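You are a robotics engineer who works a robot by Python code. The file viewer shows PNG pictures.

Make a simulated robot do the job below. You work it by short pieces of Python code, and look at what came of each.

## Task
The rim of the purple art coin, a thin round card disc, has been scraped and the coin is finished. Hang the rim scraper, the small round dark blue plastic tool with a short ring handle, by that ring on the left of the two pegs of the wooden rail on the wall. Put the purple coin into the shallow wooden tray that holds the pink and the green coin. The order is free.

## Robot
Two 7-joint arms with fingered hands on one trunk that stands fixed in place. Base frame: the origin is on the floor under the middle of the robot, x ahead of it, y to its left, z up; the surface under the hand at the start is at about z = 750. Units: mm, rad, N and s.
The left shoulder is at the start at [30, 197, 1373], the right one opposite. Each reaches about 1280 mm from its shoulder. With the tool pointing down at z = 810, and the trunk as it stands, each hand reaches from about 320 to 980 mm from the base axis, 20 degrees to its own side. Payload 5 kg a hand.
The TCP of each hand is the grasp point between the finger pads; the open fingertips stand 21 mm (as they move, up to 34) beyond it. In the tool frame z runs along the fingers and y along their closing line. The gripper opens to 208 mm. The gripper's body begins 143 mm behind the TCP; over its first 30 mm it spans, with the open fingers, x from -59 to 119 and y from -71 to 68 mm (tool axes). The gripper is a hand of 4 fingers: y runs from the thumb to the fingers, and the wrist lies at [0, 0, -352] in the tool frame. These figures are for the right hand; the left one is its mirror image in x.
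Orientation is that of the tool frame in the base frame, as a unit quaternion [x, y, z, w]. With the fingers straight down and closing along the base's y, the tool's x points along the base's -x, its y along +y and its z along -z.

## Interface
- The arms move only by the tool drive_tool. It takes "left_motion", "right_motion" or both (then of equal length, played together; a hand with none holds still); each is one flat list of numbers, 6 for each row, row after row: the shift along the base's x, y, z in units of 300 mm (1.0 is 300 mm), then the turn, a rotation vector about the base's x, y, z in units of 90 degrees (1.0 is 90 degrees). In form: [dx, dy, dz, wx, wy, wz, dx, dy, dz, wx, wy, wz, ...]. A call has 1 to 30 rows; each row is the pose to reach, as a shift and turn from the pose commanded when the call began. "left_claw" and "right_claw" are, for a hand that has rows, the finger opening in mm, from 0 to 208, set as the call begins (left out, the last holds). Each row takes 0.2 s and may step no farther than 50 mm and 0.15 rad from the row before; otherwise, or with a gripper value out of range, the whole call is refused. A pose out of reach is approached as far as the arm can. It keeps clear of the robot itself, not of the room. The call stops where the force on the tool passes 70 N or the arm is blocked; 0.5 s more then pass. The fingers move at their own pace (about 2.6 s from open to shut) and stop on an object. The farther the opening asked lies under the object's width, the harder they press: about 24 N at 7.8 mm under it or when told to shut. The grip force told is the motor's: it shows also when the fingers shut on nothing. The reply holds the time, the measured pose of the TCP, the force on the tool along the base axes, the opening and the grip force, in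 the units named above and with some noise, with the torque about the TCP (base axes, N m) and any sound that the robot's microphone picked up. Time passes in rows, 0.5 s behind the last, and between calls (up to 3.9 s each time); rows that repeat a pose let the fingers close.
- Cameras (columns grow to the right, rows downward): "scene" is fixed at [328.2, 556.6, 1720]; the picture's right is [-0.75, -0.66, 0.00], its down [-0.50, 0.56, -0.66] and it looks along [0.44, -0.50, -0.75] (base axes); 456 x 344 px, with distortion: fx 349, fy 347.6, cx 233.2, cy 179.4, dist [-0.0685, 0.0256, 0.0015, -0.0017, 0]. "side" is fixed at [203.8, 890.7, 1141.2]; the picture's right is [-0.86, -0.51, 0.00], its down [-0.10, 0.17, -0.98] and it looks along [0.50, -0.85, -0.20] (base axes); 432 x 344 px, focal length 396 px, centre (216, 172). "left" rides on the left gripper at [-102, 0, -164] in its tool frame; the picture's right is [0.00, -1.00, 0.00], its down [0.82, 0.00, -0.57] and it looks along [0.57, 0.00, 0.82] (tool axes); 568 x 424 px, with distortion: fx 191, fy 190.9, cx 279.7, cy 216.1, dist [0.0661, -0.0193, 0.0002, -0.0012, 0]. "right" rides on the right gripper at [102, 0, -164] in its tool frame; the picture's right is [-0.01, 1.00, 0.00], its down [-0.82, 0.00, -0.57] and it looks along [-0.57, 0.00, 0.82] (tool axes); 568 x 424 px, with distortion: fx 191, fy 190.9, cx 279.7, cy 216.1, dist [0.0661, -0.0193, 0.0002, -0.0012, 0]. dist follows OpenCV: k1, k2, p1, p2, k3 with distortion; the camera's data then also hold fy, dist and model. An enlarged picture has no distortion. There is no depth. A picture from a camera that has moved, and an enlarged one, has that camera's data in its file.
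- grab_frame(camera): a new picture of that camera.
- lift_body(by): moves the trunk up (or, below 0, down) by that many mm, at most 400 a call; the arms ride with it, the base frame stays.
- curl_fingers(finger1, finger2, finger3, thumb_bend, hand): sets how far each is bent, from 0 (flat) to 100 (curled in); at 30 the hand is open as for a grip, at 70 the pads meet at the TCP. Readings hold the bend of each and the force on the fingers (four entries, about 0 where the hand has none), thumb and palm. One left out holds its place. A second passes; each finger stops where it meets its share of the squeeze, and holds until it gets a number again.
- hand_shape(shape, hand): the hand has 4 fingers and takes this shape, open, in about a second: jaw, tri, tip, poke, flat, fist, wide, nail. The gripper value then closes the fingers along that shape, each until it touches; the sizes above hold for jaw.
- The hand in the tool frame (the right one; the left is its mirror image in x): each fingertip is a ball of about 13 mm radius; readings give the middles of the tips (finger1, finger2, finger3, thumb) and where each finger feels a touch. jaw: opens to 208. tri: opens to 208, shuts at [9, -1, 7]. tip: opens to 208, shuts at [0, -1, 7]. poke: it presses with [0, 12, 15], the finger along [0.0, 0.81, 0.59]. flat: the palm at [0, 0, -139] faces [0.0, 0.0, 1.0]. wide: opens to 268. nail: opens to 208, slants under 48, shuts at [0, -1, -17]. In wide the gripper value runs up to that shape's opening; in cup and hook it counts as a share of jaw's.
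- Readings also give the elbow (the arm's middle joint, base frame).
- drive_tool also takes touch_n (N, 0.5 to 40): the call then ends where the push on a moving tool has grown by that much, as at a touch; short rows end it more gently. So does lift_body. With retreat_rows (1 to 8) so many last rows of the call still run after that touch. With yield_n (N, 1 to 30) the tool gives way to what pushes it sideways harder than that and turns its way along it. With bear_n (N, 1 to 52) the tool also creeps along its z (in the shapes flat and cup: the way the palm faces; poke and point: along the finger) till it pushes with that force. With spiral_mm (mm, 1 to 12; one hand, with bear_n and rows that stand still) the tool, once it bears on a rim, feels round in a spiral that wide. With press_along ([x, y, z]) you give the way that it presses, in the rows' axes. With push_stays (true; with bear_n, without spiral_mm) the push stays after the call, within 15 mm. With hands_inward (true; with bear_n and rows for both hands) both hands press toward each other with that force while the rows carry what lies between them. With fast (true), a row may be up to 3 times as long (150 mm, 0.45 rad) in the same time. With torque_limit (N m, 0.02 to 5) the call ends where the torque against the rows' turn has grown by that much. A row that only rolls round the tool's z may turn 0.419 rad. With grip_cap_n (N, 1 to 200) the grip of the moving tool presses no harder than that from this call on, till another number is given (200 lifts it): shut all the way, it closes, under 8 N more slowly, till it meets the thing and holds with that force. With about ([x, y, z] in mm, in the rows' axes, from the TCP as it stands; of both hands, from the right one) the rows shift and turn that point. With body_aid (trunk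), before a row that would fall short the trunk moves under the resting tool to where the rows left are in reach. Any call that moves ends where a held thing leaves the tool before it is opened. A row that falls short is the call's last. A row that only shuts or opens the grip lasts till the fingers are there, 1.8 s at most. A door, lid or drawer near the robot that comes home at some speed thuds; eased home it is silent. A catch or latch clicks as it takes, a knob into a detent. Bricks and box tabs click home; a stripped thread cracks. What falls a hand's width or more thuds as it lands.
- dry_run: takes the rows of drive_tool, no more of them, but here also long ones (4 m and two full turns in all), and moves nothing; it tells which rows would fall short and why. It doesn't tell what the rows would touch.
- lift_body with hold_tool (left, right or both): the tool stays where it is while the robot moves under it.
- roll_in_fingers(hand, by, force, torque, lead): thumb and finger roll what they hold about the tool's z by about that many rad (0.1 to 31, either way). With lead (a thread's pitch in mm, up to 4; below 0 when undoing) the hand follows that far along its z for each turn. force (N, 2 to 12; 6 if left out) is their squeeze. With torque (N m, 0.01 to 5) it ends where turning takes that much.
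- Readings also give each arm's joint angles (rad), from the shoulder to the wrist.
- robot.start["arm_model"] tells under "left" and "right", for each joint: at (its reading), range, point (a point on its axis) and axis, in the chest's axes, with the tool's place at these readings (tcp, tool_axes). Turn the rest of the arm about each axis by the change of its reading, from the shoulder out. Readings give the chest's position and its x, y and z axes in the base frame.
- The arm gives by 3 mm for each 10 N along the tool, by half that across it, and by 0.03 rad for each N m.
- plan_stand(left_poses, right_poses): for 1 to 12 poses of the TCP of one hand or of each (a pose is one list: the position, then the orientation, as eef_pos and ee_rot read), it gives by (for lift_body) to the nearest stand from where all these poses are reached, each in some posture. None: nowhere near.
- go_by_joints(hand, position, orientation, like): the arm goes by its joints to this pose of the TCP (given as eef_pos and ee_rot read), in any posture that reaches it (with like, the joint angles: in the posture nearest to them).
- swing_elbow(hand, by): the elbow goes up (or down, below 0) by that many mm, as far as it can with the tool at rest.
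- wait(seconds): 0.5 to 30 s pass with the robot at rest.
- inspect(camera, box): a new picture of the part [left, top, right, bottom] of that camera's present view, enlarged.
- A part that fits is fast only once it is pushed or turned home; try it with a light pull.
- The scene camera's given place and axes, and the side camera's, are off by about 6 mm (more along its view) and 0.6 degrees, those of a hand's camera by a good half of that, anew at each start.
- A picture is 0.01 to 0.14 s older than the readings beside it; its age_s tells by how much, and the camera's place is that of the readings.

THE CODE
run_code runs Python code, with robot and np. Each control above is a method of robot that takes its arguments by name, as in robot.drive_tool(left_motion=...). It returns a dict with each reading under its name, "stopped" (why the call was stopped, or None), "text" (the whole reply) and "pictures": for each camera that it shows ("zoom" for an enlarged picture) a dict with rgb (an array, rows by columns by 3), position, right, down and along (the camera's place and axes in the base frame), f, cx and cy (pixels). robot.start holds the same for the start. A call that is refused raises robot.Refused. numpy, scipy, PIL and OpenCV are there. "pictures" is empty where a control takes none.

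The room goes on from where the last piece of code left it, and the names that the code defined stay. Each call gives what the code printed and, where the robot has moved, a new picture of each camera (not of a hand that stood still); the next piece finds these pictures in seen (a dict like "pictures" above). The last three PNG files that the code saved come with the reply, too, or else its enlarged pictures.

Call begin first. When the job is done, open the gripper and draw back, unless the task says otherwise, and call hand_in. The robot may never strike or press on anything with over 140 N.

Request:
begin()

```text
The code runs in /workdir/runs/start0.
time_s: 0.0
left_eef_pos: [783.8, 460.1, 1179.2]
left_ee_rot: [0.0, 1.0, -0.001, -0.001]
left_contact_force: [0.0, -0.2, -0.2]
left_ft_torque: [0.01, 0.01, 0.0]
left_width: 207.9
left_finger_force: 0.0
left_shape: jaw
left_bend: [30.0, 30.0, 30.0, 30.0]
left_finger forces: [0.0, 0.1, 0.0, 0.0, 0.0, 0.0]
left_fingertips: [[-37.1, 117.3, 7.6], [-0.2, 117.0, 8.4], [37.0, 117.7, 7.8], [0.5, -120.2, 5.7]]
left_joint angles: [0.145, 0.695, -0.18, 1.197, -0.241, 1.164, 1.377]
left_elbow: [366.1, 368.5, 1672.9]
right_eef_pos: [741.8, -125.2, 1122.3]
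right_ee_rot: [0.0, 1.0, -0.001, 0.0]
right_contact_force: [-0.2, 0.8, 0.2]
right_ft_torque: [0.02, -0.01, 0.01]
right_width: 207.6
right_finger_force: 0.1
right_shape: jaw
right_bend: [30.0, 30.0, 30.0, 30.0]
right_finger forces: [0.0, 0.1, 0.0, 0.1, 0.0, 0.1]
right_fingertips: [[36.5, 116.1, 9.0], [0.4, 116.1, 9.2], [-36.8, 116.4, 8.7], [-0.3, -118.7, 5.5]]
right_joint angles: [0.023, 0.737, 0.248, 1.553, -0.613, 1.018, -1.035]
right_elbow: [385.0, -305.1, 1681.1]
trunk travel left (down, up): [-225.0, 265.0]
chest position: [5.4, 0.8, 1370.8]
chest axes: [[1.0, -0.0002, -0.0047], [0.0002, 1.0, -0.001], [0.0047, 0.001, 1.0]]
at 0 s; pictures: scene, right, left, side
```

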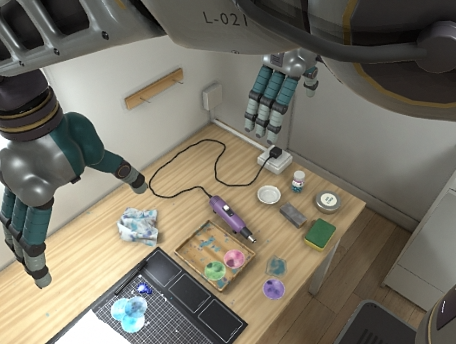

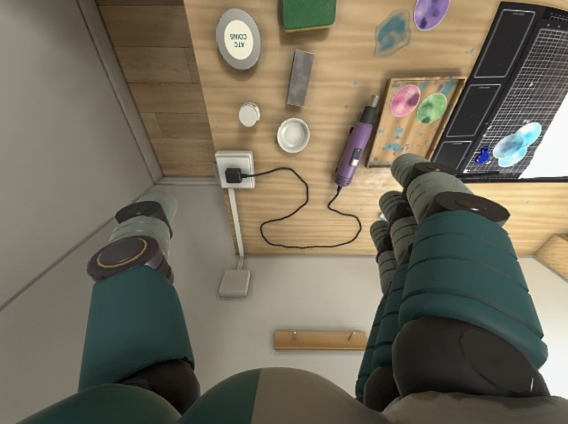

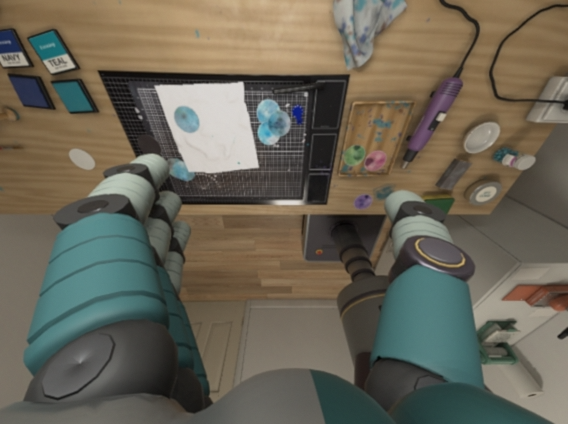

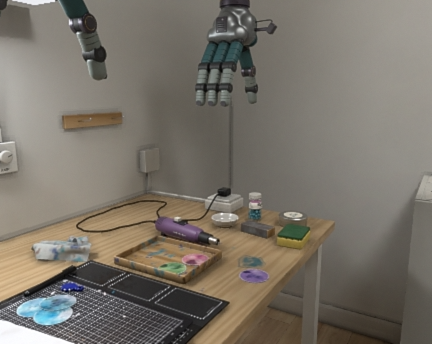

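```python
import json
print(robot.start.keys())
for k,v in robot.start['pictures'].items():
    print(k,{a:(b if a!='rgb' else b.shape) for a,b in v.items()})
print(robot.start['arm_model'])
r=robot.inspect(camera='scene',box=[115,260,185,320])
r=robot.inspect(camera='side',box=[45,268,105,310])
r=robot.inspect(camera='left',box=[265,85,335,145])
```

```text
dict_keys(['stopped', 'text', 'time_s', 'left_eef_pos', 'left_ee_rot', 'left_contact_force', 'left_ft_torque', 'left_width', 'left_finger_force', 'left_shape', 'left_bend', 'left_finger forces', 'left_fingertips', 'left_joint angles', 'left_elbow', 'right_eef_pos', 'right_ee_rot', 'right_contact_force', 'right_ft_torque', 'right_width', 'right_finger_force', 'right_shape', 'right_bend', 'right_finger forces', 'right_fingertips', 'right_joint angles', 'right_elbow', 'trunk travel left (down, up)', 'chest position', 'chest axes', 'pictures', 'arm_model'])
scene {'position': array([ 328.2,  556.6, 1720. ]), 'right': array([-0.7497, -0.6617,  0.    ]), 'down': array([-0.4951,  0.561 , -0.6635]), 'along': array([ 0.439 , -0.4974, -0.7482]), 'f': 349.0, 'cx': 233.2, 'cy': 179.4, 'fy': 347.6, 'dist': array([-0.0685,  0.0256,  0.0015, -0.0017,  0.    ]), 'model': 'radial', 'age_s': 0.018, 'rgb': (344, 456, 3)}
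right {'position': array([ 641.1, -124. , 1287.3]), 'right': array([ 0.0065,  1.    , -0.0012]), 'down': array([ 0.82  , -0.0046,  0.5723]), 'along': array([ 0.5723, -0.0047, -0.82  ]), 'f': 191.0, 'cx': 279.7, 'cy': 216.1, 'fy': 190.9, 'dist': array([ 0.0661, -0.0193,  0.0002, -0.0012,  0.    ]), 'model': 'radial', 'age_s': 0.038, 'rgb': (424, 568, 3)}
left {'position': array([ 885.2,  459.8, 1343.3]), 'right': array([ 0.0034, -1.    ,  0.001 ]), 'down': array([-0.82  , -0.0022,  0.5724]), 'along': array([-0.5724, -0.0028, -0.82  ]), 'f': 191.0, 'cx': 279.7, 'cy': 216.1, 'fy': 190.9, 'dist': array([ 0.0661, -0.0193,  0.0002, -0.0012,  0.    ]), 'model': 'radial', 'age_s': 0.019, 'rgb': (424, 568, 3)}
side {'position': array([ 203.8,  890.7, 1141.2]), 'right': array([-0.8626, -0.5059,  0.    ]), 'down': array([-0.0988,  0.1685, -0.9807]), 'along': array([ 0.4961, -0.846 , -0.1953]), 'f': 396.1, 'cx': 216.0, 'cy': 172.0, 'age_s': 0.035, 'rgb': (344, 432, 3)}
{'left': {'at': [0.14539, 0.69551, -0.17959, 1.19782, -0.23998, 1.16466, 1.37689], 'range': [[-2.25147, 2.25147], [-1.46608, 2.05949], [-2.56563, 2.56563], [0.03491, 2.56563], [-2.86234, 2.86234], [-2.00713, 2.00713], [-3.00197, 3.00197]], 'point': [[24.3, 134.7, -165.2], [23.6, 195.5, 2.0], [114.1, 245.7, 101.4], [356.5, 365.2, 303.8], [498.3, 403.4, 287.7], [770.0, 456.6, 171.4], [770.6, 456.7, 101.4]], 'axis': [[-0.0044, 0.342, 0.9397], [-0.1433, 0.9298, -0.339], [-0.6308, -0.3498, -0.6927], [-0.2772, 0.9353, -0.2198], [-0.9048, -0.1772, 0.3873], [-0.1925, 0.9813, -0.0007], [-0.0084, -0.0009, 1.0]], 'slides': [False, False, False, False, False, False, False], 'tcp': [773.0, 456.9, -180.8], 'tool_axes': [[-1.0, 0.0003, -0.0084], [0.0003, 1.0, 0.0009], [0.0084, 0.0009, -1.0]]}, 'right': {'at': [0.02199, 0.73723, 0.24731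, 1.55352, -0.61226, 1.01823, -1.03533], 'range': [[-2.25147, 2.25147], [-1.46608, 2.05949], [-2.56563, 2.56563], [0.03491, 2.56563], [-2.86234, 2.86234], [-2.00713, 2.00713], [-3.00197, 3.00197]], 'point': [[24.3, -137.0, -165.5], [23.6, -198.2, 1.6], [119.6, -236.7, 101.1], [374.8, -307.7, 310.4], [507.2, -258.2, 267.5], [728.5, -127.8, 112.0], [729.2, -127.7, 42.0]], 'axis': [[0.0044, 0.3438, -0.939], [0.0204, 0.9388, 0.3438], [0.6689, -0.2684, 0.6932], [-0.1621, 0.8574, 0.4884], [0.7369, 0.4344, -0.5179], [-0.5099, 0.8603, -0.0039], [0.009, 0.0007, -1.0]], 'slides': [False, False, False, False, False, False, False], 'tcp': [731.7, -127.5, -240.2], 'tool_axes': [[-1.0, 0.0005, -0.009], [0.0005, 1.0, 0.0007], [0.009, 0.0007, -1.0]]}}
at 0 s; pictures: 002_zoom.png, 003_zoom.png, 004_zoom.png
```

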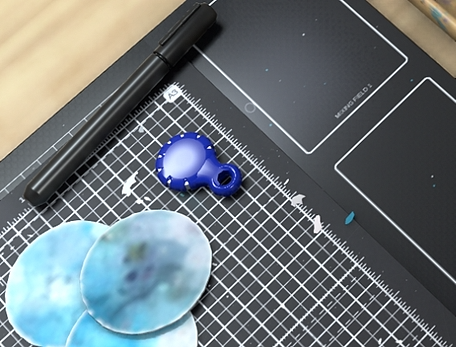

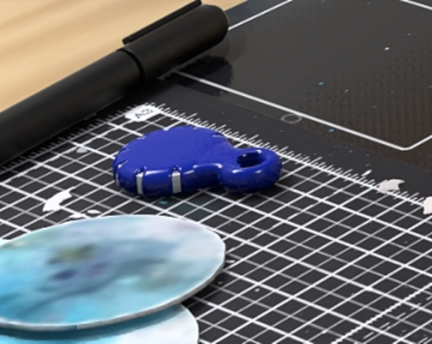

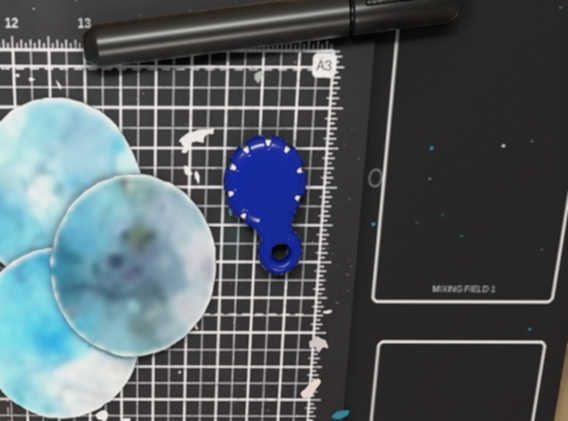

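```python
Z={}
def zoom(name,cam,box):
    r=robot.inspect(camera=cam,box=box)
    Z[name]=r['pictures']['zoom']
    print(name,{a:(b if a!='rgb' else b.shape) for a,b in Z[name].items()})
    return Z[name]
zoom('rail_scene','scene',[115,60,195,120])
zoom('rail_side','side',[55,92,130,150])
zoom('rail_right','right',[265,305,375,375])
```

```text
rail_scene {'position': array([ 328.2,  556.6, 1720. ]), 'right': array([-0.7497, -0.6617,  0.    ]), 'down': array([-0.4951,  0.561 , -0.6635]), 'along': array([ 0.439 , -0.4974, -0.7482]), 'f': 1952.2, 'cx': 670.2, 'cy': 681.3, 'age_s': 0.018, 'rgb': (347, 456, 3)}
rail_side {'position': array([ 203.8,  890.7, 1141.2]), 'right': array([-0.8626, -0.5059,  0.    ]), 'down': array([-0.0988,  0.1685, -0.9807]), 'along': array([ 0.4961, -0.846 , -0.1953]), 'f': 2281.4, 'cx': 927.4, 'cy': 465.8, 'age_s': 0.035, 'rgb': (344, 432, 3)}
rail_right {'position': array([ 641.1, -124. , 1287.3]), 'right': array([ 0.0065,  1.    , -0.0012]), 'down': array([ 0.82  , -0.0046,  0.5723]), 'along': array([ 0.5723, -0.0047, -0.82  ]), 'f': 1008.8, 'cx': 76.2, 'cy': -424.2, 'age_s': 0.038, 'rgb': (421, 568, 3)}
at 0 s; pictures: 005_zoom.png, 006_zoom.png, 007_zoom.png
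```

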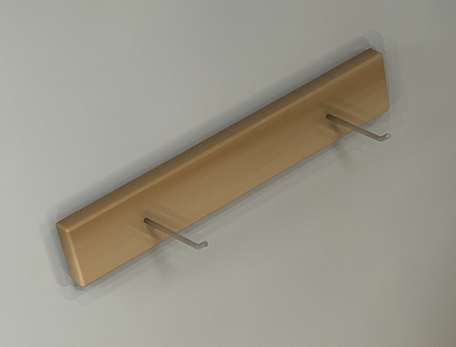

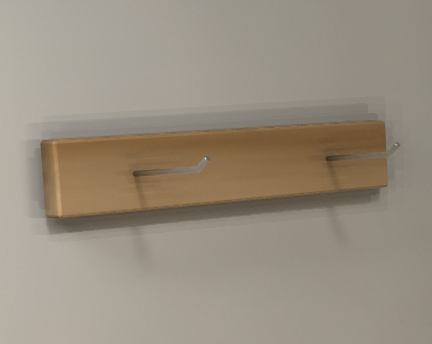

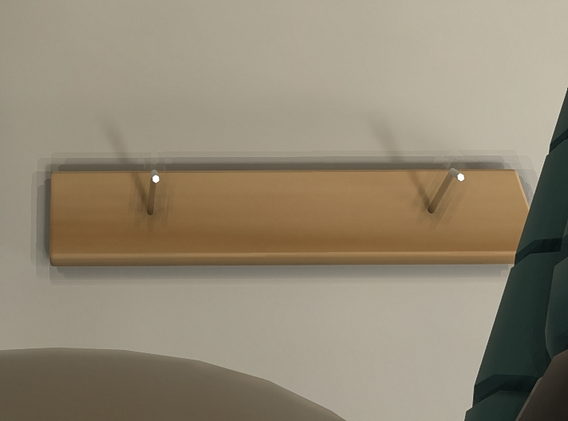

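```python
zoom('coin_scene','scene',[170,215,300,310])
zoom('coin_side','side',[200,235,290,300])
zoom('coin_right','right',[350,0,480,180]);
```

```text
coin_scene {'position': array([ 328.2,  556.6, 1720. ]), 'right': array([-0.7497, -0.6617,  0.    ]), 'down': array([-0.4951,  0.561 , -0.6635]), 'along': array([ 0.439 , -0.4974, -0.7482]), 'f': 1211.1, 'cx': 221.1, 'cy': -118.8, 'age_s': 0.018, 'rgb': (347, 456, 3)}
coin_side {'position': array([ 203.8,  890.7, 1141.2]), 'right': array([-0.8626, -0.5059,  0.    ]), 'down': array([-0.0988,  0.1685, -0.9807]), 'along': array([ 0.4961, -0.846 , -0.1953]), 'f': 1901.2, 'cx': 76.8, 'cy': -286.4, 'age_s': 0.035, 'rgb': (344, 432, 3)}
coin_right {'position': array([ 641.1, -124. , 1287.3]), 'right': array([ 0.0065,  1.    , -0.0012]), 'down': array([ 0.82  , -0.0046,  0.5723]), 'along': array([ 0.5723, -0.0047, -0.82  ]), 'f': 469.2, 'cx': -34.2, 'cy': 506.2, 'age_s': 0.038, 'rgb': (421, 568, 3)}
at 0 s; pictures: 008_zoom.png, 009_zoom.png, 010_zoom.png
```

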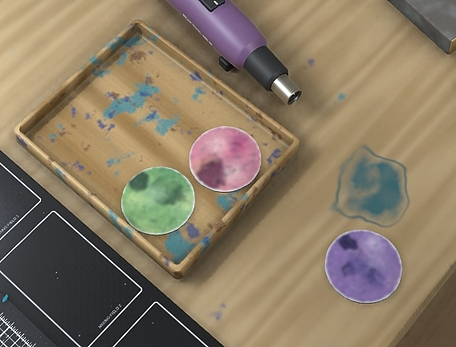

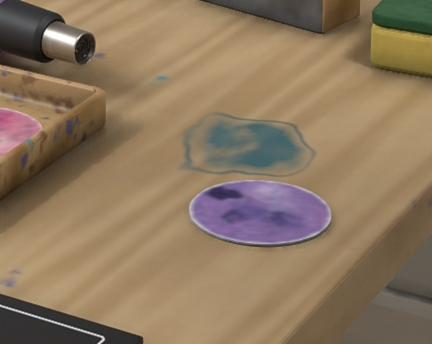

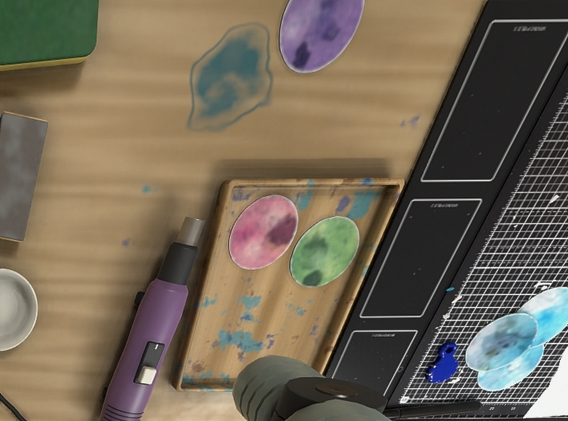

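```python
import cv2
from scipy.spatial.transform import Rotation as Rot
from PIL import Image
np.set_printoptions(precision=2,suppress=True,linewidth=150)
def ray(p,u,v):
    fy=p.get('fy',p['f'])
    if 'dist' in p and p['dist'] is not None:
        K=np.array([[p['f'],0,p['cx']],[0,fy,p['cy']],[0,0,1.]])
        x,y=cv2.undistortPointsIter(np.array([[[u,v]]],float),K,np.array(p['dist'],float),None,None,(3,100,1e-9))[0,0]
    else:
        x=(u-p['cx'])/p['f'];y=(v-p['cy'])/fy
    d=x*np.array(p['right'])+y*np.array(p['down'])+np.array(p['along'])
    return np.array(p['position'],float),d/np.linalg.norm(d)
def onz(p,u,v,z):
    o,d=ray(p,u,v);return o+d*(z-o[2])/d[2]
def onx(p,u,v,x):
    o,d=ray(p,u,v);return o+d*(x-o[0])/d[0]
def tri(*obs):
    A=np.zeros((3,3));b=np.zeros(3);R=[]
    for p,u,v in obs:
        o,d=ray(p,u,v);M=np.eye(3)-np.outer(d,d);A+=M;b+=M@o;R.append((o,M))
    X=np.linalg.solve(A,b)
    return X,np.array([np.linalg.norm(M@(X-o)) for o,M in R])
def proj(p,X):
    X=np.array(X,float)-p['position']
    c=np.array([X@p['right'],X@p['down'],X@p['along']])
    x,y=c[0]/c[2],c[1]/c[2]
    if 'dist' in p:
        k1,k2,p1,p2,k3=p['dist'];r2=x*x+y*y;s=1+k1*r2+k2*r2*r2+k3*r2**3
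        x,y=x*s+2*p1*x*y+p2*(r2+2*x*x),y*s+p1*(r2+2*y*y)+2*p2*x*y
    return np.array([p['cx']+p['f']*x,p['cy']+p.get('fy',p['f'])*y])
print('L peg tip',tri((Z['rail_scene'],205,244),(Z['rail_side'],207,159),(Z['rail_right'],460,177)))
print('L peg root',tri((Z['rail_scene'],146,220),(Z['rail_side'],135,174),(Z['rail_right'],431,209)))
print('R peg tip',tri((Z['rail_scene'],387,136),(Z['rail_side'],397,145),(Z['rail_right'],156,179)))
print('R peg root',tri((Z['rail_scene'],329,117),(Z['rail_side'],329,158),(Z['rail_right'],150,212)))
print('coin',tri((Z['coin_scene'],364,266),(Z['coin_side'],260,212),(Z['coin_right'],323,20)))
for uv in [(325,266),(403,266),(364,229),(364,303)]: print(onz(Z['coin_scene'],*uv,751))
zoom('s_scene','scene',[115,260,185,320]);zoom('s_side','side',[45,268,105,310]);zoom('s_left','left',[265,85,335,145])
print('hole',tri((Z['s_scene'],225,177),(Z['s_side'],250,158),(Z['s_left'],281,252)))
print('body',tri((Z['s_scene'],185,157),(Z['s_side'],170,148),(Z['s_left'],265,178)))
for uv in [(224,180),(306,180),(263,136),(283,276),(258,252),(303,252),(271,252),(290,252)]: print(onz(Z['s_left'],*uv,760))
```

```text
L peg tip (array([1129.13,   48.06, 1065.33]), array([3.76, 2.71, 1.9 ]))
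L peg root (array([1184.08,   48.31, 1055.64]), array([3.55, 2.67, 1.71]))
R peg tip (array([1128.37,  -91.08, 1066.56]), array([2.93, 2.18, 1.55]))
R peg root (array([1181.93,  -91.23, 1057.41]), array([3.26, 2.36, 1.89]))
coin (array([532.22, 160.49, 753.75]), array([10.2 ,  3.53,  6.67]))
[547.84 176.76 751.  ]
[499.05 133.7  751.  ]
[543.28 128.87 751.  ]
[504.44 180.5  751.  ]
s_scene {'position': array([ 328.2,  556.6, 1720. ]), 'right': array([-0.75, -0.66,  0.  ]), 'down': array([-0.5 ,  0.56, -0.66]), 'along': array([ 0.44, -0.5 , -0.75]), 'f': 1952.2, 'cx': 698.2, 'cy': -454.1, 'age_s': 0.018, 'rgb': (347, 456, 3)}
s_side {'position': array([ 203.8,  890.7, 1141.2]), 'right': array([-0.86, -0.51,  0.  ]), 'down': array([-0.1 ,  0.17, -0.98]), 'along': array([ 0.5 , -0.85, -0.2 ]), 'f': 2851.8, 'cx': 1231.2, 'cy': -670.4, 'age_s': 0.035, 'rgb': (344, 432, 3)}
s_left {'position': array([ 885.2,  459.8, 1343.3]), 'right': array([ 0., -1.,  0.]), 'down': array([-0.82, -0.  ,  0.57]), 'along': array([-0.57, -0.  , -0.82]), 'f': 1396.2, 'cx': 137.2, 'cy': 934.6, 'age_s': 0.019, 'rgb': (421, 568, 3)}
hole (array([792.76, 404.61, 765.5 ]), array([7.58, 5.74, 2.49]))
body (array([816.98, 411.5 , 764.98]), array([7.89, 5.61, 2.9 ]))
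[818.57 426.86 760.  ]
[818.67 396.52 760.  ]
[832.8  413.21 760.  ]
[786.06 402.97 760.  ]
[794.39 413.   760.  ]
[794.45 395.9  760.  ]
[794.41 408.06 760.  ]
[794.43 400.84 760.  ]
at 0 s; pictures: 011_zoom.png, 012_zoom.png, 013_zoom.png
```

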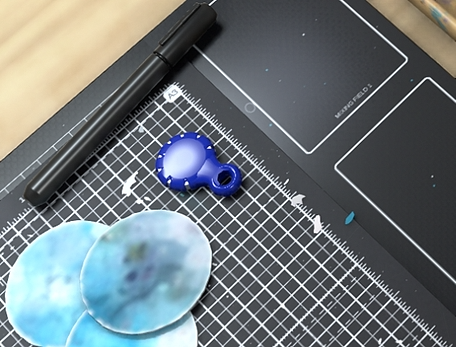

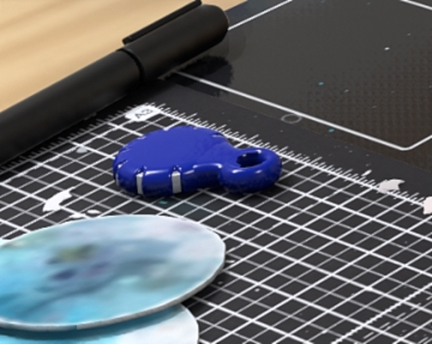

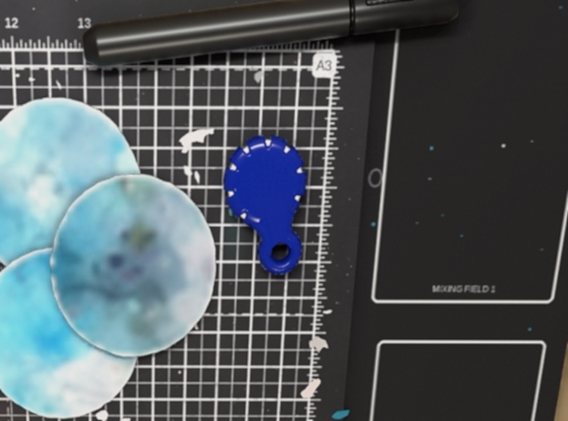

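```python
S=dict(robot.start)
def upd(r):
    global S
    S.update({k:v for k,v in r.items() if k!='pictures'})
    return r
def pose(h):
    return np.array(S[h+'_eef_pos'],float),Rot.from_quat(S[h+'_ee_rot'])
def show(h,r=None):
    r=r or S
    print(h,'t',r.get('time_s'),'pos',np.array(r[h+'_eef_pos']),'rot',r[h+'_ee_rot'],'F',r[h+'_contact_force'],'T',r[h+'_ft_torque'],'w',r[h+'_width'],'gf',r[h+'_finger_force'],'ff',r[h+'_finger forces'],'stop',r['stopped'])
def rows_to(dp,dr,step=35,astep=0.12,hold=0,n=None):
    dp=np.array(dp,float);dr=np.array(dr,float)
    n=n or max(1,int(np.ceil(max(np.linalg.norm(dp)/step,np.linalg.norm(dr)/astep))))
    rows=[np.r_[dp*(i/n)/300,dr*(i/n)/(np.pi/2)] for i in range(1,n+1)]
    rows+= [rows[-1]]*hold
    return rows
def flat(rows): return [float(x) for r in rows for x in r]
def rel(h,dp=(0,0,0),dr=(0,0,0),step=35,astep=0.12,hold=0,claw=None,n=None,**kw):
    rows=rows_to(dp,dr,step,astep,hold,n)
    assert len(rows)<=30,len(rows)
    a={h+'_motion':flat(rows)}
    if claw is not None:a[h+'_claw']=claw
    return upd(robot.drive_tool(**a,**kw))
def goto(h,p=None,R=None,step=35,astep=0.12,**kw):
    p0,R0=pose(h)
    dp=np.zeros(3) if p is None else np.array(p,float)-p0
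    dr=np.zeros(3) if R is None else (R*R0.inv()).as_rotvec()
    n=max(np.linalg.norm(dp)/step,np.linalg.norm(dr)/astep)
    k=int(np.ceil(max(n,1)/27))
    for i in range(k):
        r=rel(h,dp/k,dr/k,step,astep,**kw)
        if r['stopped']:break
    return r
def dry(h,p=None,R=None,n=6):
    p0,R0=pose(h)
    dp=np.zeros(3) if p is None else np.array(p,float)-p0
    dr=np.zeros(3) if R is None else (R*R0.inv()).as_rotvec()
    r=robot.dry_run(**{h+'_motion':flat(rows_to(dp,dr,n=n))})
    print(r['text'])
Rdown=Rot.from_quat([0,1,0,0])
def yawR(deg): return Rot.from_euler('z',deg,degrees=True)*Rdown
r=upd(robot.hand_shape(shape='nail',hand='right'))
print(r['text'])
for w in [100,75,60,48,40,30]:
    r=rel('right',claw=w,hold=5)
    print(w,r['right_width'],r['right_fingertips'],r['right_bend'])
    if w in(75,48,30): zoom('f%d'%w,'side',[175,20,285,125])
```

```text
time_s: 0.9
left_eef_pos: [783.6, 460.1, 1179.0]
left_ee_rot: [0.0, 1.0, -0.001, -0.001]
left_contact_force: [0.1, -0.1, 0.5]
left_ft_torque: [-0.02, 0.02, 0.0]
left_width: 207.9
left_finger_force: 0.1
left_shape: jaw
left_bend: [30.0, 30.0, 30.0, 30.0]
left_finger forces: [0.1, 0.1, 0.0, 0.1, 0.0, 0.0]
left_fingertips: [[-37.1, 117.3, 7.6], [-0.2, 117.0, 8.4], [37.0, 117.7, 7.8], [0.5, -120.2, 5.7]]
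left_joint angles: [0.147, 0.696, -0.18, 1.197, -0.239, 1.166, 1.375]
left_elbow: [365.0, 367.4, 1671.5]
right_eef_pos: [741.6, -125.3, 1122.8]
right_ee_rot: [0.0, 1.0, -0.001, -0.001]
right_contact_force: [-0.1, 0.3, 0.0]
right_ft_torque: [0.04, -0.02, 0.01]
right_width: 207.6
right_finger_force: 0.0
right_shape: nail
right_bend: [1.0, 30.0, 1.0, 22.0]
right_finger forces: [0.0, 0.0, 0.0, 0.0, 0.0, 0.1]
right_fingertips: [[36.7, 162.4, -18.1], [0.4, 116.1, 9.2], [-37.5, 161.6, -18.2], [-0.2, -120.0, 6.3]]
right_joint angles: [0.023, 0.737, 0.248, 1.553, -0.611, 1.019, -1.037]
right_elbow: [385.0, -305.1, 1681.1]
trunk travel left (down, up): [-225.0, 265.0]
chest position: [5.5, 0.8, 1370.8]
chest axes: [[1.0, 0.0, -0.0047], [0.0, 1.0, -0.0009], [0.0047, 0.0009, 1.0]]
100 99.6 [[37.3, 164.1, -19.2], [-0.2, 61.9, 7.6], [-37.1, 163.9, -19.2], [-0.2, -66.3, 5.8]] [0.0, 51.0, 0.0, 51.0]
75 76.4 [[37.6, 164.3, -19.6], [0.0, 49.9, 8.7], [-37.0, 163.4, -19.9], [0.0, -52.9, 4.4]] [0.0, 56.0, 0.0, 55.0]
f75 {'position': array([ 203.8,  890.7, 1141.2]), 'right': array([-0.86, -0.51,  0.  ]), 'down': array([-0.1 ,  0.17, -0.98]), 'along': array([ 0.5 , -0.85, -0.2 ]), 'f': 1297.6, 'cx': 170.1, 'cy': 498.0, 'age_s': 0.038, 'rgb': (344, 432, 3)}
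60 58.8 [[37.6, 164.3, -19.6], [0.3, 42.2, -4.7], [-37.0, 163.4, -19.9], [-0.2, -44.6, -6.6]] [0.0, 61.0, 0.0, 50.0]
48 48.0 [[37.6, 164.3, -19.6], [0.5, 37.9, -15.6], [-37.0, 163.4, -19.9], [-1.0, -39.8, -18.6]] [0.0, 65.0, 0.0, 50.0]
f48 {'position': array([ 203.8,  890.7, 1141.2]), 'right': array([-0.86, -0.51,  0.  ]), 'down': array([-0.1 ,  0.17, -0.98]), 'along': array([ 0.5 , -0.85, -0.2 ]), 'f': 1297.6, 'cx': 170.1, 'cy': 498.0, 'age_s': 0.027, 'rgb': (344, 432, 3)}
40 40.2 [[36.9, 164.0, -18.9], [-0.1, 33.3, -15.7], [-37.5, 155.5, -12.0], [-0.5, -35.2, -18.0]] [0.0, 67.0, 4.0, 52.0]
30 30.2 [[37.5, 163.9, -19.6], [-0.1, 26.6, -16.1], [-36.4, 160.5, -16.6], [0.1, -31.3, -18.3]] [0.0, 70.0, 1.0, 54.0]
f30 {'position': array([ 203.8,  890.7, 1141.2]), 'right': array([-0.86, -0.51,  0.  ]), 'down': array([-0.1 ,  0.17, -0.98]), 'along': array([ 0.5 , -0.85, -0.2 ]), 'f': 1297.6, 'cx': 170.1, 'cy': 498.0, 'age_s': 0.016, 'rgb': (344, 432, 3)}
at 15 s; pictures: scene, right, side, 017_zoom.png, 020_zoom.png, 023_zoom.png
```

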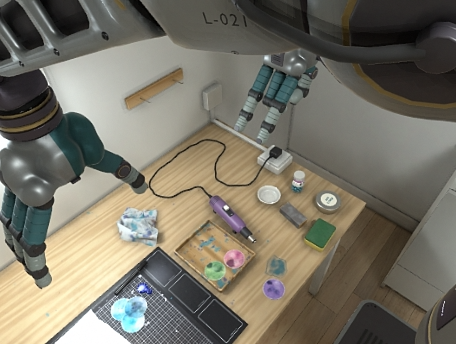

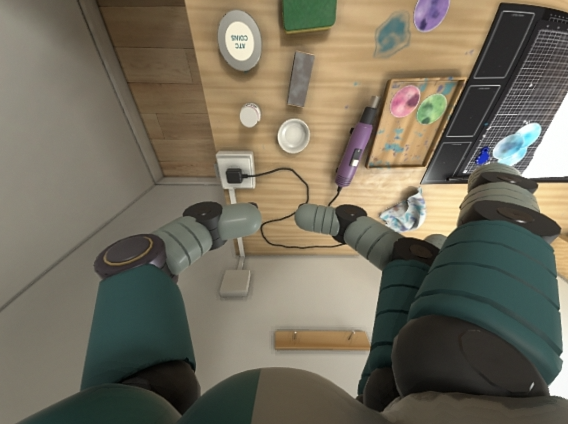

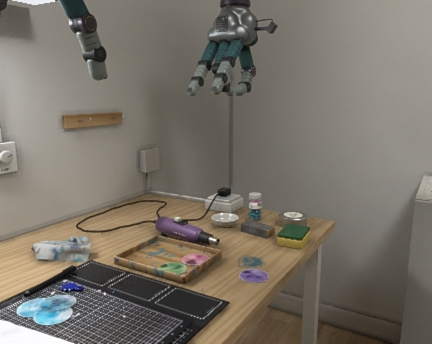

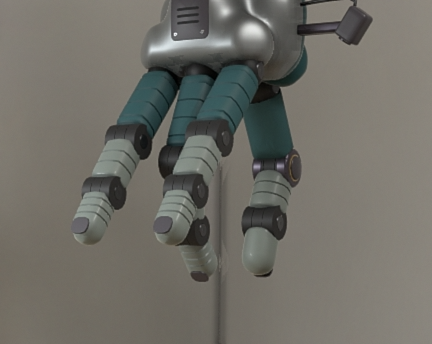

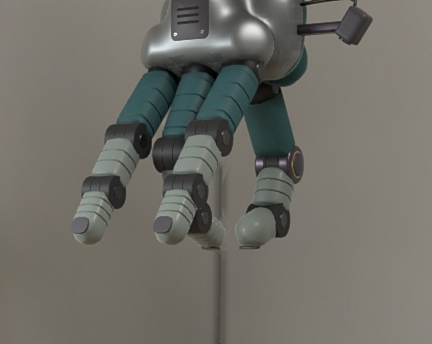

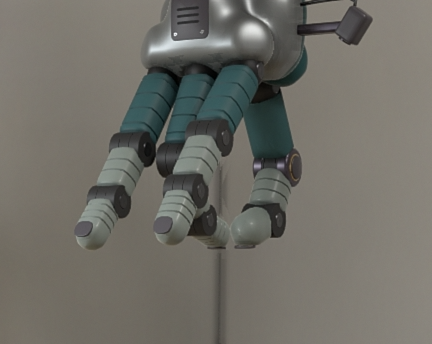

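```python
zoom('n1','right',[200,175,360,265])
zoom('n2','side',[200,70,262,112])
r=rel('right',claw=70,hold=5)
print(r['right_width'],r['right_fingertips'],r['right_bend'])
zoom('n3','right',[180,155,380,265])
# table edge
sc=robot.start['pictures']['scene']
print([onz(Z['coin_scene'],*uv,751) for uv in [(456,270),(398,347)]])
print([onz(Z['coin_side'],*uv,751) for uv in [(432,200),(280,344)]])
print('tray',[onz(Z['coin_scene'],*uv,770) for uv in [(138,20),(298,143),(178,275),(15,130)]])
print('pink,green',[onz(Z['coin_scene'],*uv,757) for uv in [(225,158),(158,200)]])
```

```text
n1 {'position': array([ 639.5, -125. , 1288.9]), 'right': array([ 0.01,  1.  , -0.  ]), 'down': array([ 0.82, -0.  ,  0.57]), 'along': array([ 0.57, -0.01, -0.82]), 'f': 685.2, 'cx': 282.4, 'cy': 196.7, 'age_s': 0.019, 'rgb': (421, 568, 3)}
n2 {'position': array([ 203.8,  890.7, 1141.2]), 'right': array([-0.86, -0.51,  0.  ]), 'down': array([-0.1 ,  0.17, -0.98]), 'along': array([ 0.5 , -0.85, -0.2 ]), 'f': 2759.8, 'cx': 111.5, 'cy': 736.4, 'age_s': 0.016, 'rgb': (344, 432, 3)}
70.6 [[37.5, 163.9, -19.6], [0.1, 48.1, 6.9], [-36.4, 160.5, -16.6], [0.1, -50.0, 4.5]] [0.0, 57.0, 1.0, 55.0]
n3 {'position': array([ 639.5, -124.9, 1288.9]), 'right': array([ 0.01,  1.  , -0.  ]), 'down': array([ 0.82, -0.  ,  0.57]), 'along': array([ 0.57, -0.01, -0.82]), 'f': 551.2, 'cx': 282.5, 'cy': 227.9, 'age_s': 0.047, 'rgb': (421, 568, 3)}
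[array([463.94, 107.34, 751.  ]), array([462.51, 191.28, 751.  ])]
[array([474.6 , 105.92, 751.  ]), array([482.04, 257.81, 751.  ])]
tray [array([828.07, 109.74, 770.  ]), array([631.19, 111.08, 770.  ]), array([628.49, 269.38, 770.  ]), array([827.49, 267.09, 770.  ])]
pink,green [array([674.33, 159.23, 757.  ]), array([691.06, 227.63, 757.  ])]
at 17 s; pictures: scene, right, side, 025_zoom.png, 026_zoom.png, 028_zoom.png
```

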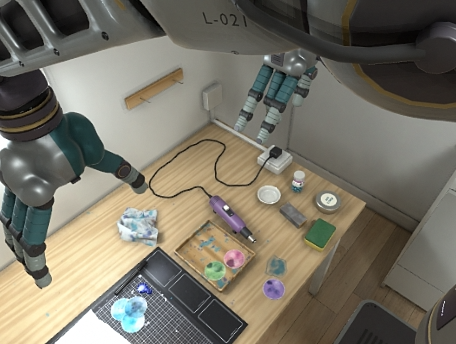

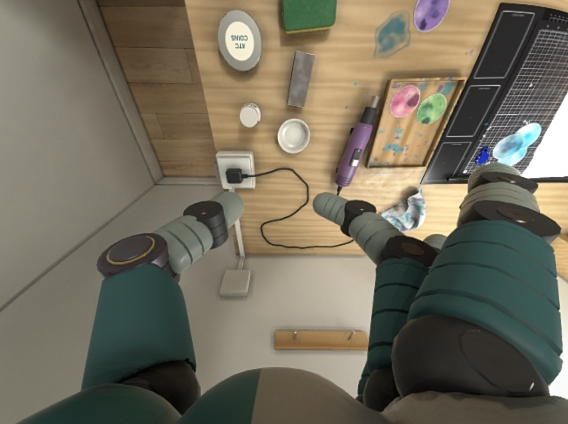

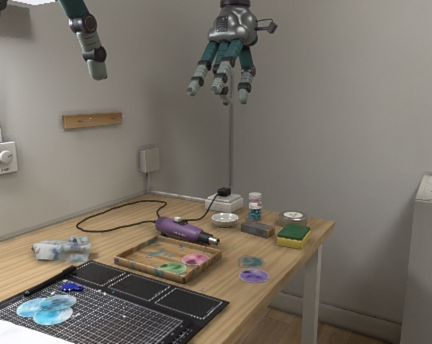

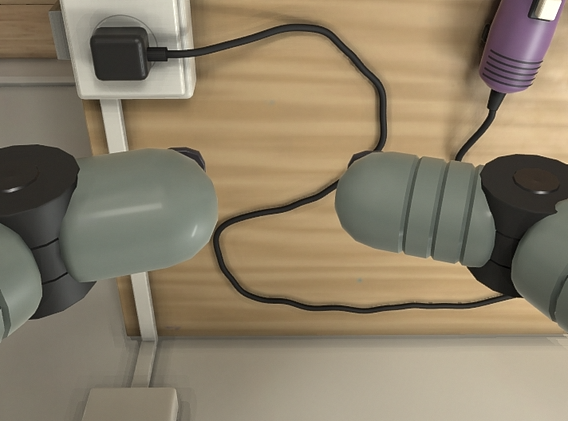

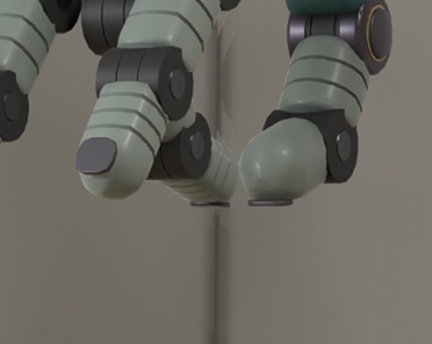

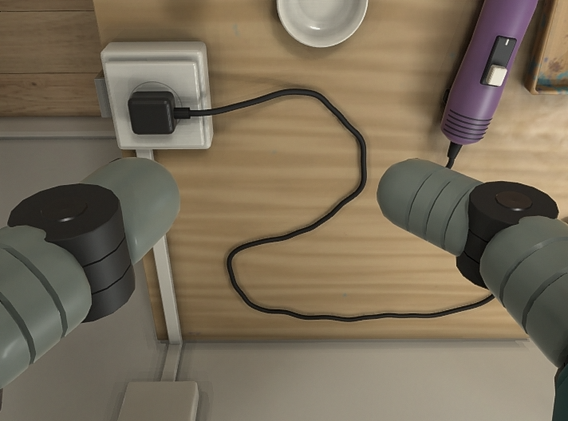

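```python
dry('right',[532,158,900],Rdown)
r=goto('right',[532,158,900],Rdown,hold=2)
show('right');print(r['right_joint angles'],r['chest position'])
```

```text
every row is in reach
right fingertips at the last pose, as now bent (base frame): [[495.0, 322.0, 920.0], [532.0, 206.0, 893.0], [569.0, 318.0, 916.0], [532.0, 108.0, 895.0]]
right t 20.7 pos [532.2 158.4 900.1] rot [0.001, 1.0, 0.0, 0.001] F [-1.1, 0.5, 0.5] T [0.0, 0.0, -0.04] w 70.6 gf 0.1 ff [0.0, 0.1, 0.0, 0.0, 0.0, 0.1] stop None
[-0.475, 1.07, 0.066, 1.864, -0.794, 0.52, -0.302] [6.0, 3.6, 1371.6]
at 21 s; pictures: scene, right, side
```

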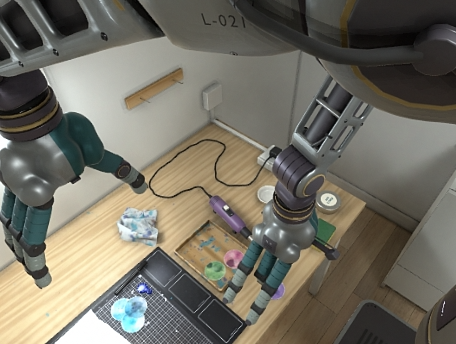

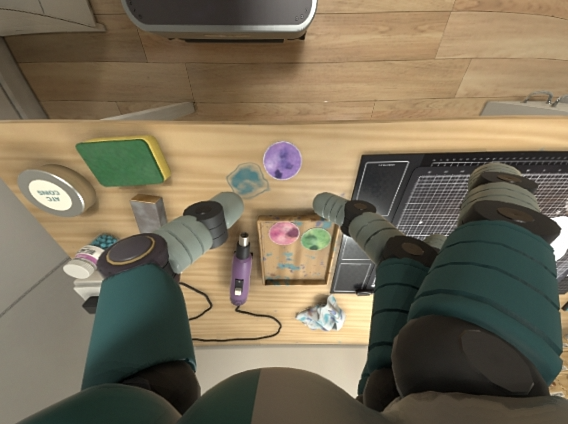

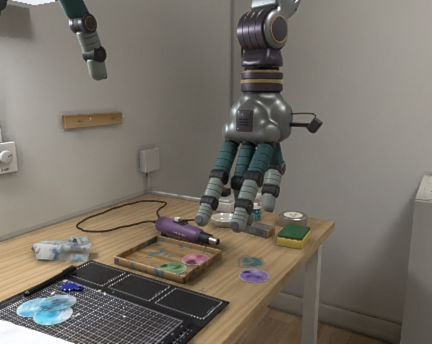

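```python
def zoomat(name,cam,X,half,base=None):
    p=base or upd_pic(cam)
    u,v=proj(p,X)
    H,W=p['rgb'].shape[:2]
    hh=half*H/W
    b=[int(max(0,u-half)),int(max(0,v-hh)),int(min(W,u+half)),int(min(H,v+hh))]
    r=robot.inspect(camera=cam,box=b);Z[name]=r['pictures']['zoom'];return Z[name]
def upd_pic(cam):
    return robot.grab_frame(camera=cam)['pictures'][cam]
def purple_contour(p):
    im=p['rgb'].astype(float)
    m=((im[...,2]-im[...,0]*0.85)>0).astype(np.uint8)
    m=cv2.morphologyEx(m,cv2.MORPH_OPEN,np.ones((3,3)))
    cs,_=cv2.findContours(m,cv2.RETR_EXTERNAL,cv2.CHAIN_APPROX_NONE)
    c0=np.array(im.shape[1::-1])/2
    cs=[c for c in cs if cv2.contourArea(c)>2000]
    c=min(cs,key=lambda c:np.linalg.norm(c[:,0].mean(0)-c0))
    return c[:,0]
def fitcirc(P):
    A=np.c_[2*P[:,:2],np.ones(len(P))];b=(P[:,:2]**2).sum(1)
    s=np.linalg.lstsq(A,b,rcond=None)[0];r=np.sqrt(s[2]+s[0]**2+s[1]**2)
    return s[:2],r,np.std(np.linalg.norm(P[:,:2]-s[:2],axis=1)-r)
zoomat('c1','right',[532,158,752],45)
zoomat('t1','right',[720,190,760],60)
r=goto('right',[532,158,810],Rdown,hold=2);show('right')
zoomat('c2','right',[532,158,752],55)
for z in [746,750,754,758]:
    print(z,[fitcirc(np.array([onz(Z[n],u,v,z) for u,v in purple_contour(Z[n])[::5]])) for n in ['c1','c2']])
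```

```text
right t 22.0 pos [529.9 156.8 810.3] rot [0.001, 1.0, 0.0, -0.001] F [0.4, 0.9, 0.3] T [0.02, -0.01, -0.02] w 70.6 gf 0.0 ff [0.0, 0.0, 0.1, 0.0, 0.0, 0.0] stop None
746 [(array([539.79, 162.21]), np.float64(32.46830640588293), np.float64(0.18350065352062417)), (array([540.39, 164.29]), np.float64(32.86437048142931), np.float64(0.20112895233444264))]
750 [(array([538.41, 162.15]), np.float64(32.059771565918545), np.float64(0.18119174312714936)), (array([538.41, 164.19]), np.float64(32.28754958662176), np.float64(0.19759882592227213))]
754 [(array([537.02, 162.1 ]), np.float64(31.65123672595464), np.float64(0.1788828327336842)), (array([536.44, 164.08]), np.float64(31.710728691826883), np.float64(0.19406869951009809))]
758 [(array([535.64, 162.05]), np.float64(31.24270188599524), np.float64(0.17657392234021538)), (array([534.47, 163.97]), np.float64(31.13390779701963), np.float64(0.19053857309792596))]
at 22 s; pictures: scene, right, side, 034_zoom.png, 036_zoom.png, 039_zoom.png
```

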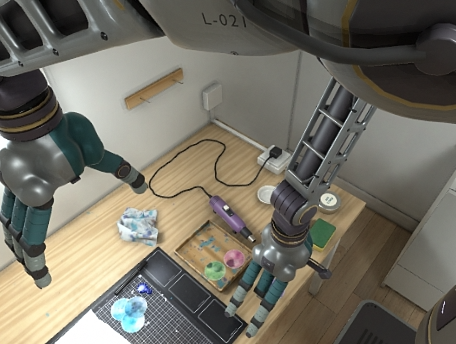

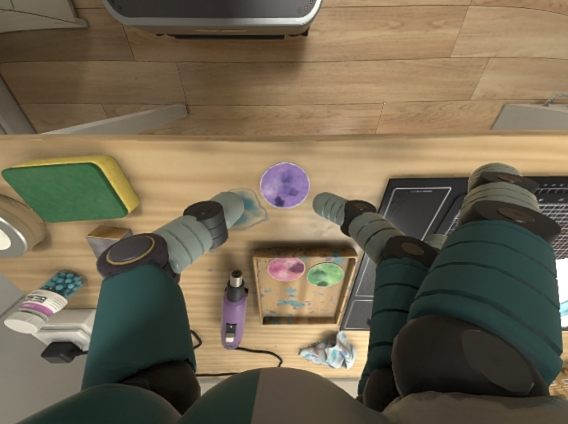

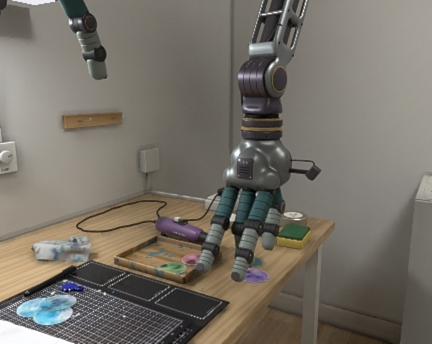

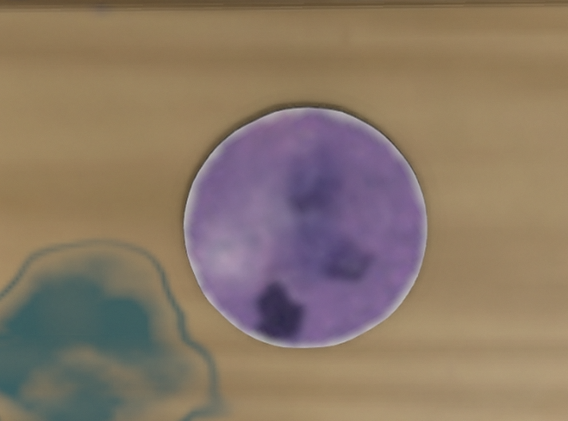

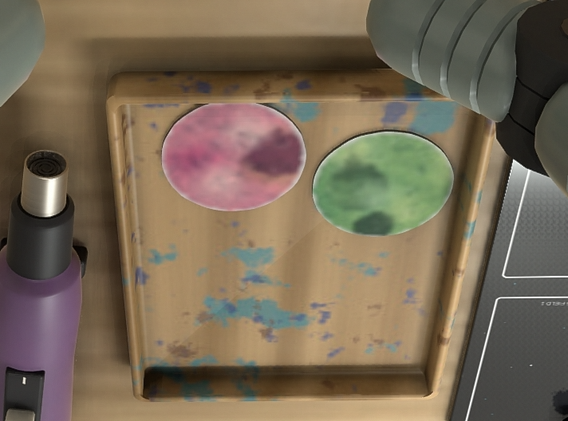

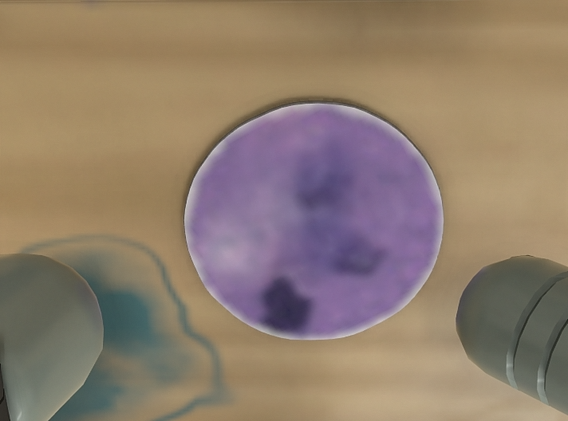

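```python
from PIL import ImageDraw
def tips_base(h,r=None):
    r=r or S
    p=np.array(r[h+'_eef_pos']);R=Rot.from_quat(r[h+'_ee_rot'])
    return p+R.apply(np.array(r[h+'_fingertips']))
def ballpts(p,c,rad=13):
    d=c-p['position'];L=np.linalg.norm(d);d/=L
    a=np.cross(d,[0.3,0.5,0.8]);a/=np.linalg.norm(a);b=np.cross(d,a)
    rr=rad*L/np.sqrt(L*L-rad*rad)
    return [tuple(proj(p,c+rr*(np.cos(t)*a+np.sin(t)*b))) for t in np.linspace(0,2*np.pi,40)]
def overlay(p,balls=(),pts=(),fn='ov.png',scale=2):
    im=Image.fromarray(p['rgb']).resize((p['rgb'].shape[1]*scale,p['rgb'].shape[0]*scale),Image.BICUBIC);d=ImageDraw.Draw(im)
    for c in balls: d.line([((u+.5)*scale,(v+.5)*scale) for u,v in ballpts(p,np.array(c,float))],fill=(255,0,0))
    for X in pts:
        u,v=(proj(p,X)+.5)*scale;d.line([(u-6,v),(u+6,v)],fill=(0,255,0));d.line([(u,v-6),(u,v+6)],fill=(0,255,0))
    im.save(fn)
T=tips_base('right')
z=zoomat('k','right',(T[1]+T[3])/2,75)
overlay(z,[T[1],T[3]])
print('tray',[onz(Z['t1'],*uv,770) for uv in [(108,98),(492,100),(436,398),(134,400)]])
print('pink,green',[onz(Z['t1'],*uv,758) for uv in [(234,155),(383,183),(372,236),(234,211)]])
print('floor far',[onz(Z['t1'],*uv,756) for uv in [(148,368),(420,367)]])
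```

```text
tray [array([645.67, 114.3 , 770.  ]), array([647.98, 270.12, 770.  ]), array([844.85, 273.85, 770.  ]), array([845.14, 113.33, 770.  ])]
pink,green [array([686.19, 165.84, 758.  ]), array([703.22, 233.32, 758.  ]), array([736.59, 231.48, 758.  ]), array([719.9 , 166.04, 758.  ])]
floor far [array([836.87, 120.37, 756.  ]), array([837.32, 267.07, 756.  ])]
at 22 s; pictures: ov.png
```

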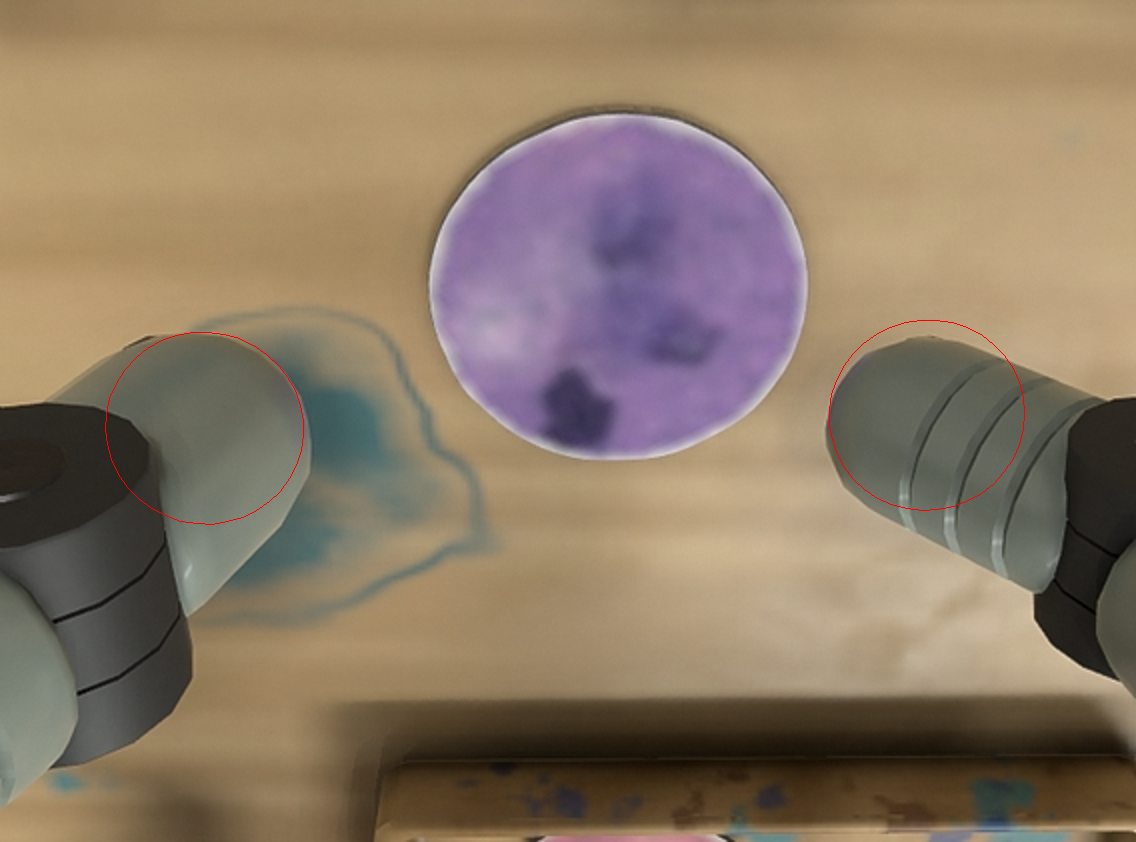

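```python
dry('right',[535,164,800],yawR(120))
r=goto('right',[535,164,800],yawR(120),hold=2,claw=48);show('right');print(r['right_joint angles'])
ims=[]
for w in [48,54,51,57]:
    r=rel('right',claw=w,hold=4)
    print(w,r['right_width'],r['right_fingertips'])
    z=zoomat('w%d'%w,'side',[535,164,785],36)
    ims.append(z['rgb'])
Image.fromarray(np.vstack([np.hstack([ims[0],ims[2]]),np.hstack([ims[1],ims[3]])])).resize((1296,1032),Image.BICUBIC).save('nails.png')
```

```text
every row is in reach
right fingertips at the last pose, as now bent (base frame): [[414.0, 50.0, 819.0], [495.0, 140.0, 792.0], [380.0, 116.0, 815.0], [580.0, 190.0, 795.0]]
right t 26.0 pos [535.8 165.  799.7] rot [0.867, -0.498, -0.004, 0.004] F [-0.4, -0.3, -1.6] T [0.03, 0.0, -0.03] w 48.0 gf 0.1 ff [0.0, 0.0, 0.1, 0.0, 0.1, 0.0] stop None
[-0.201, 1.307, 0.33, 1.749, -1.281, 0.682, -2.115]
48 48.0 [[37.5, 163.9, -19.6], [0.6, 37.8, -16.4], [-37.0, 164.0, -19.3], [0.5, -39.3, -17.6]]
54 54.7 [[37.5, 163.9, -19.6], [-0.2, 39.2, -10.3], [-37.0, 164.0, -19.3], [0.0, -42.6, -12.9]]
51 49.8 [[37.0, 163.1, -20.0], [0.4, 38.9, -12.8], [-37.4, 158.9, -15.1], [0.4, -40.5, -14.3]]
57 56.3 [[37.0, 163.1, -20.0], [0.4, 42.1, -7.6], [-37.5, 162.3, -16.4], [-0.2, -43.6, -8.5]]
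at 32 s; pictures: scene, right, side, nails.png
```

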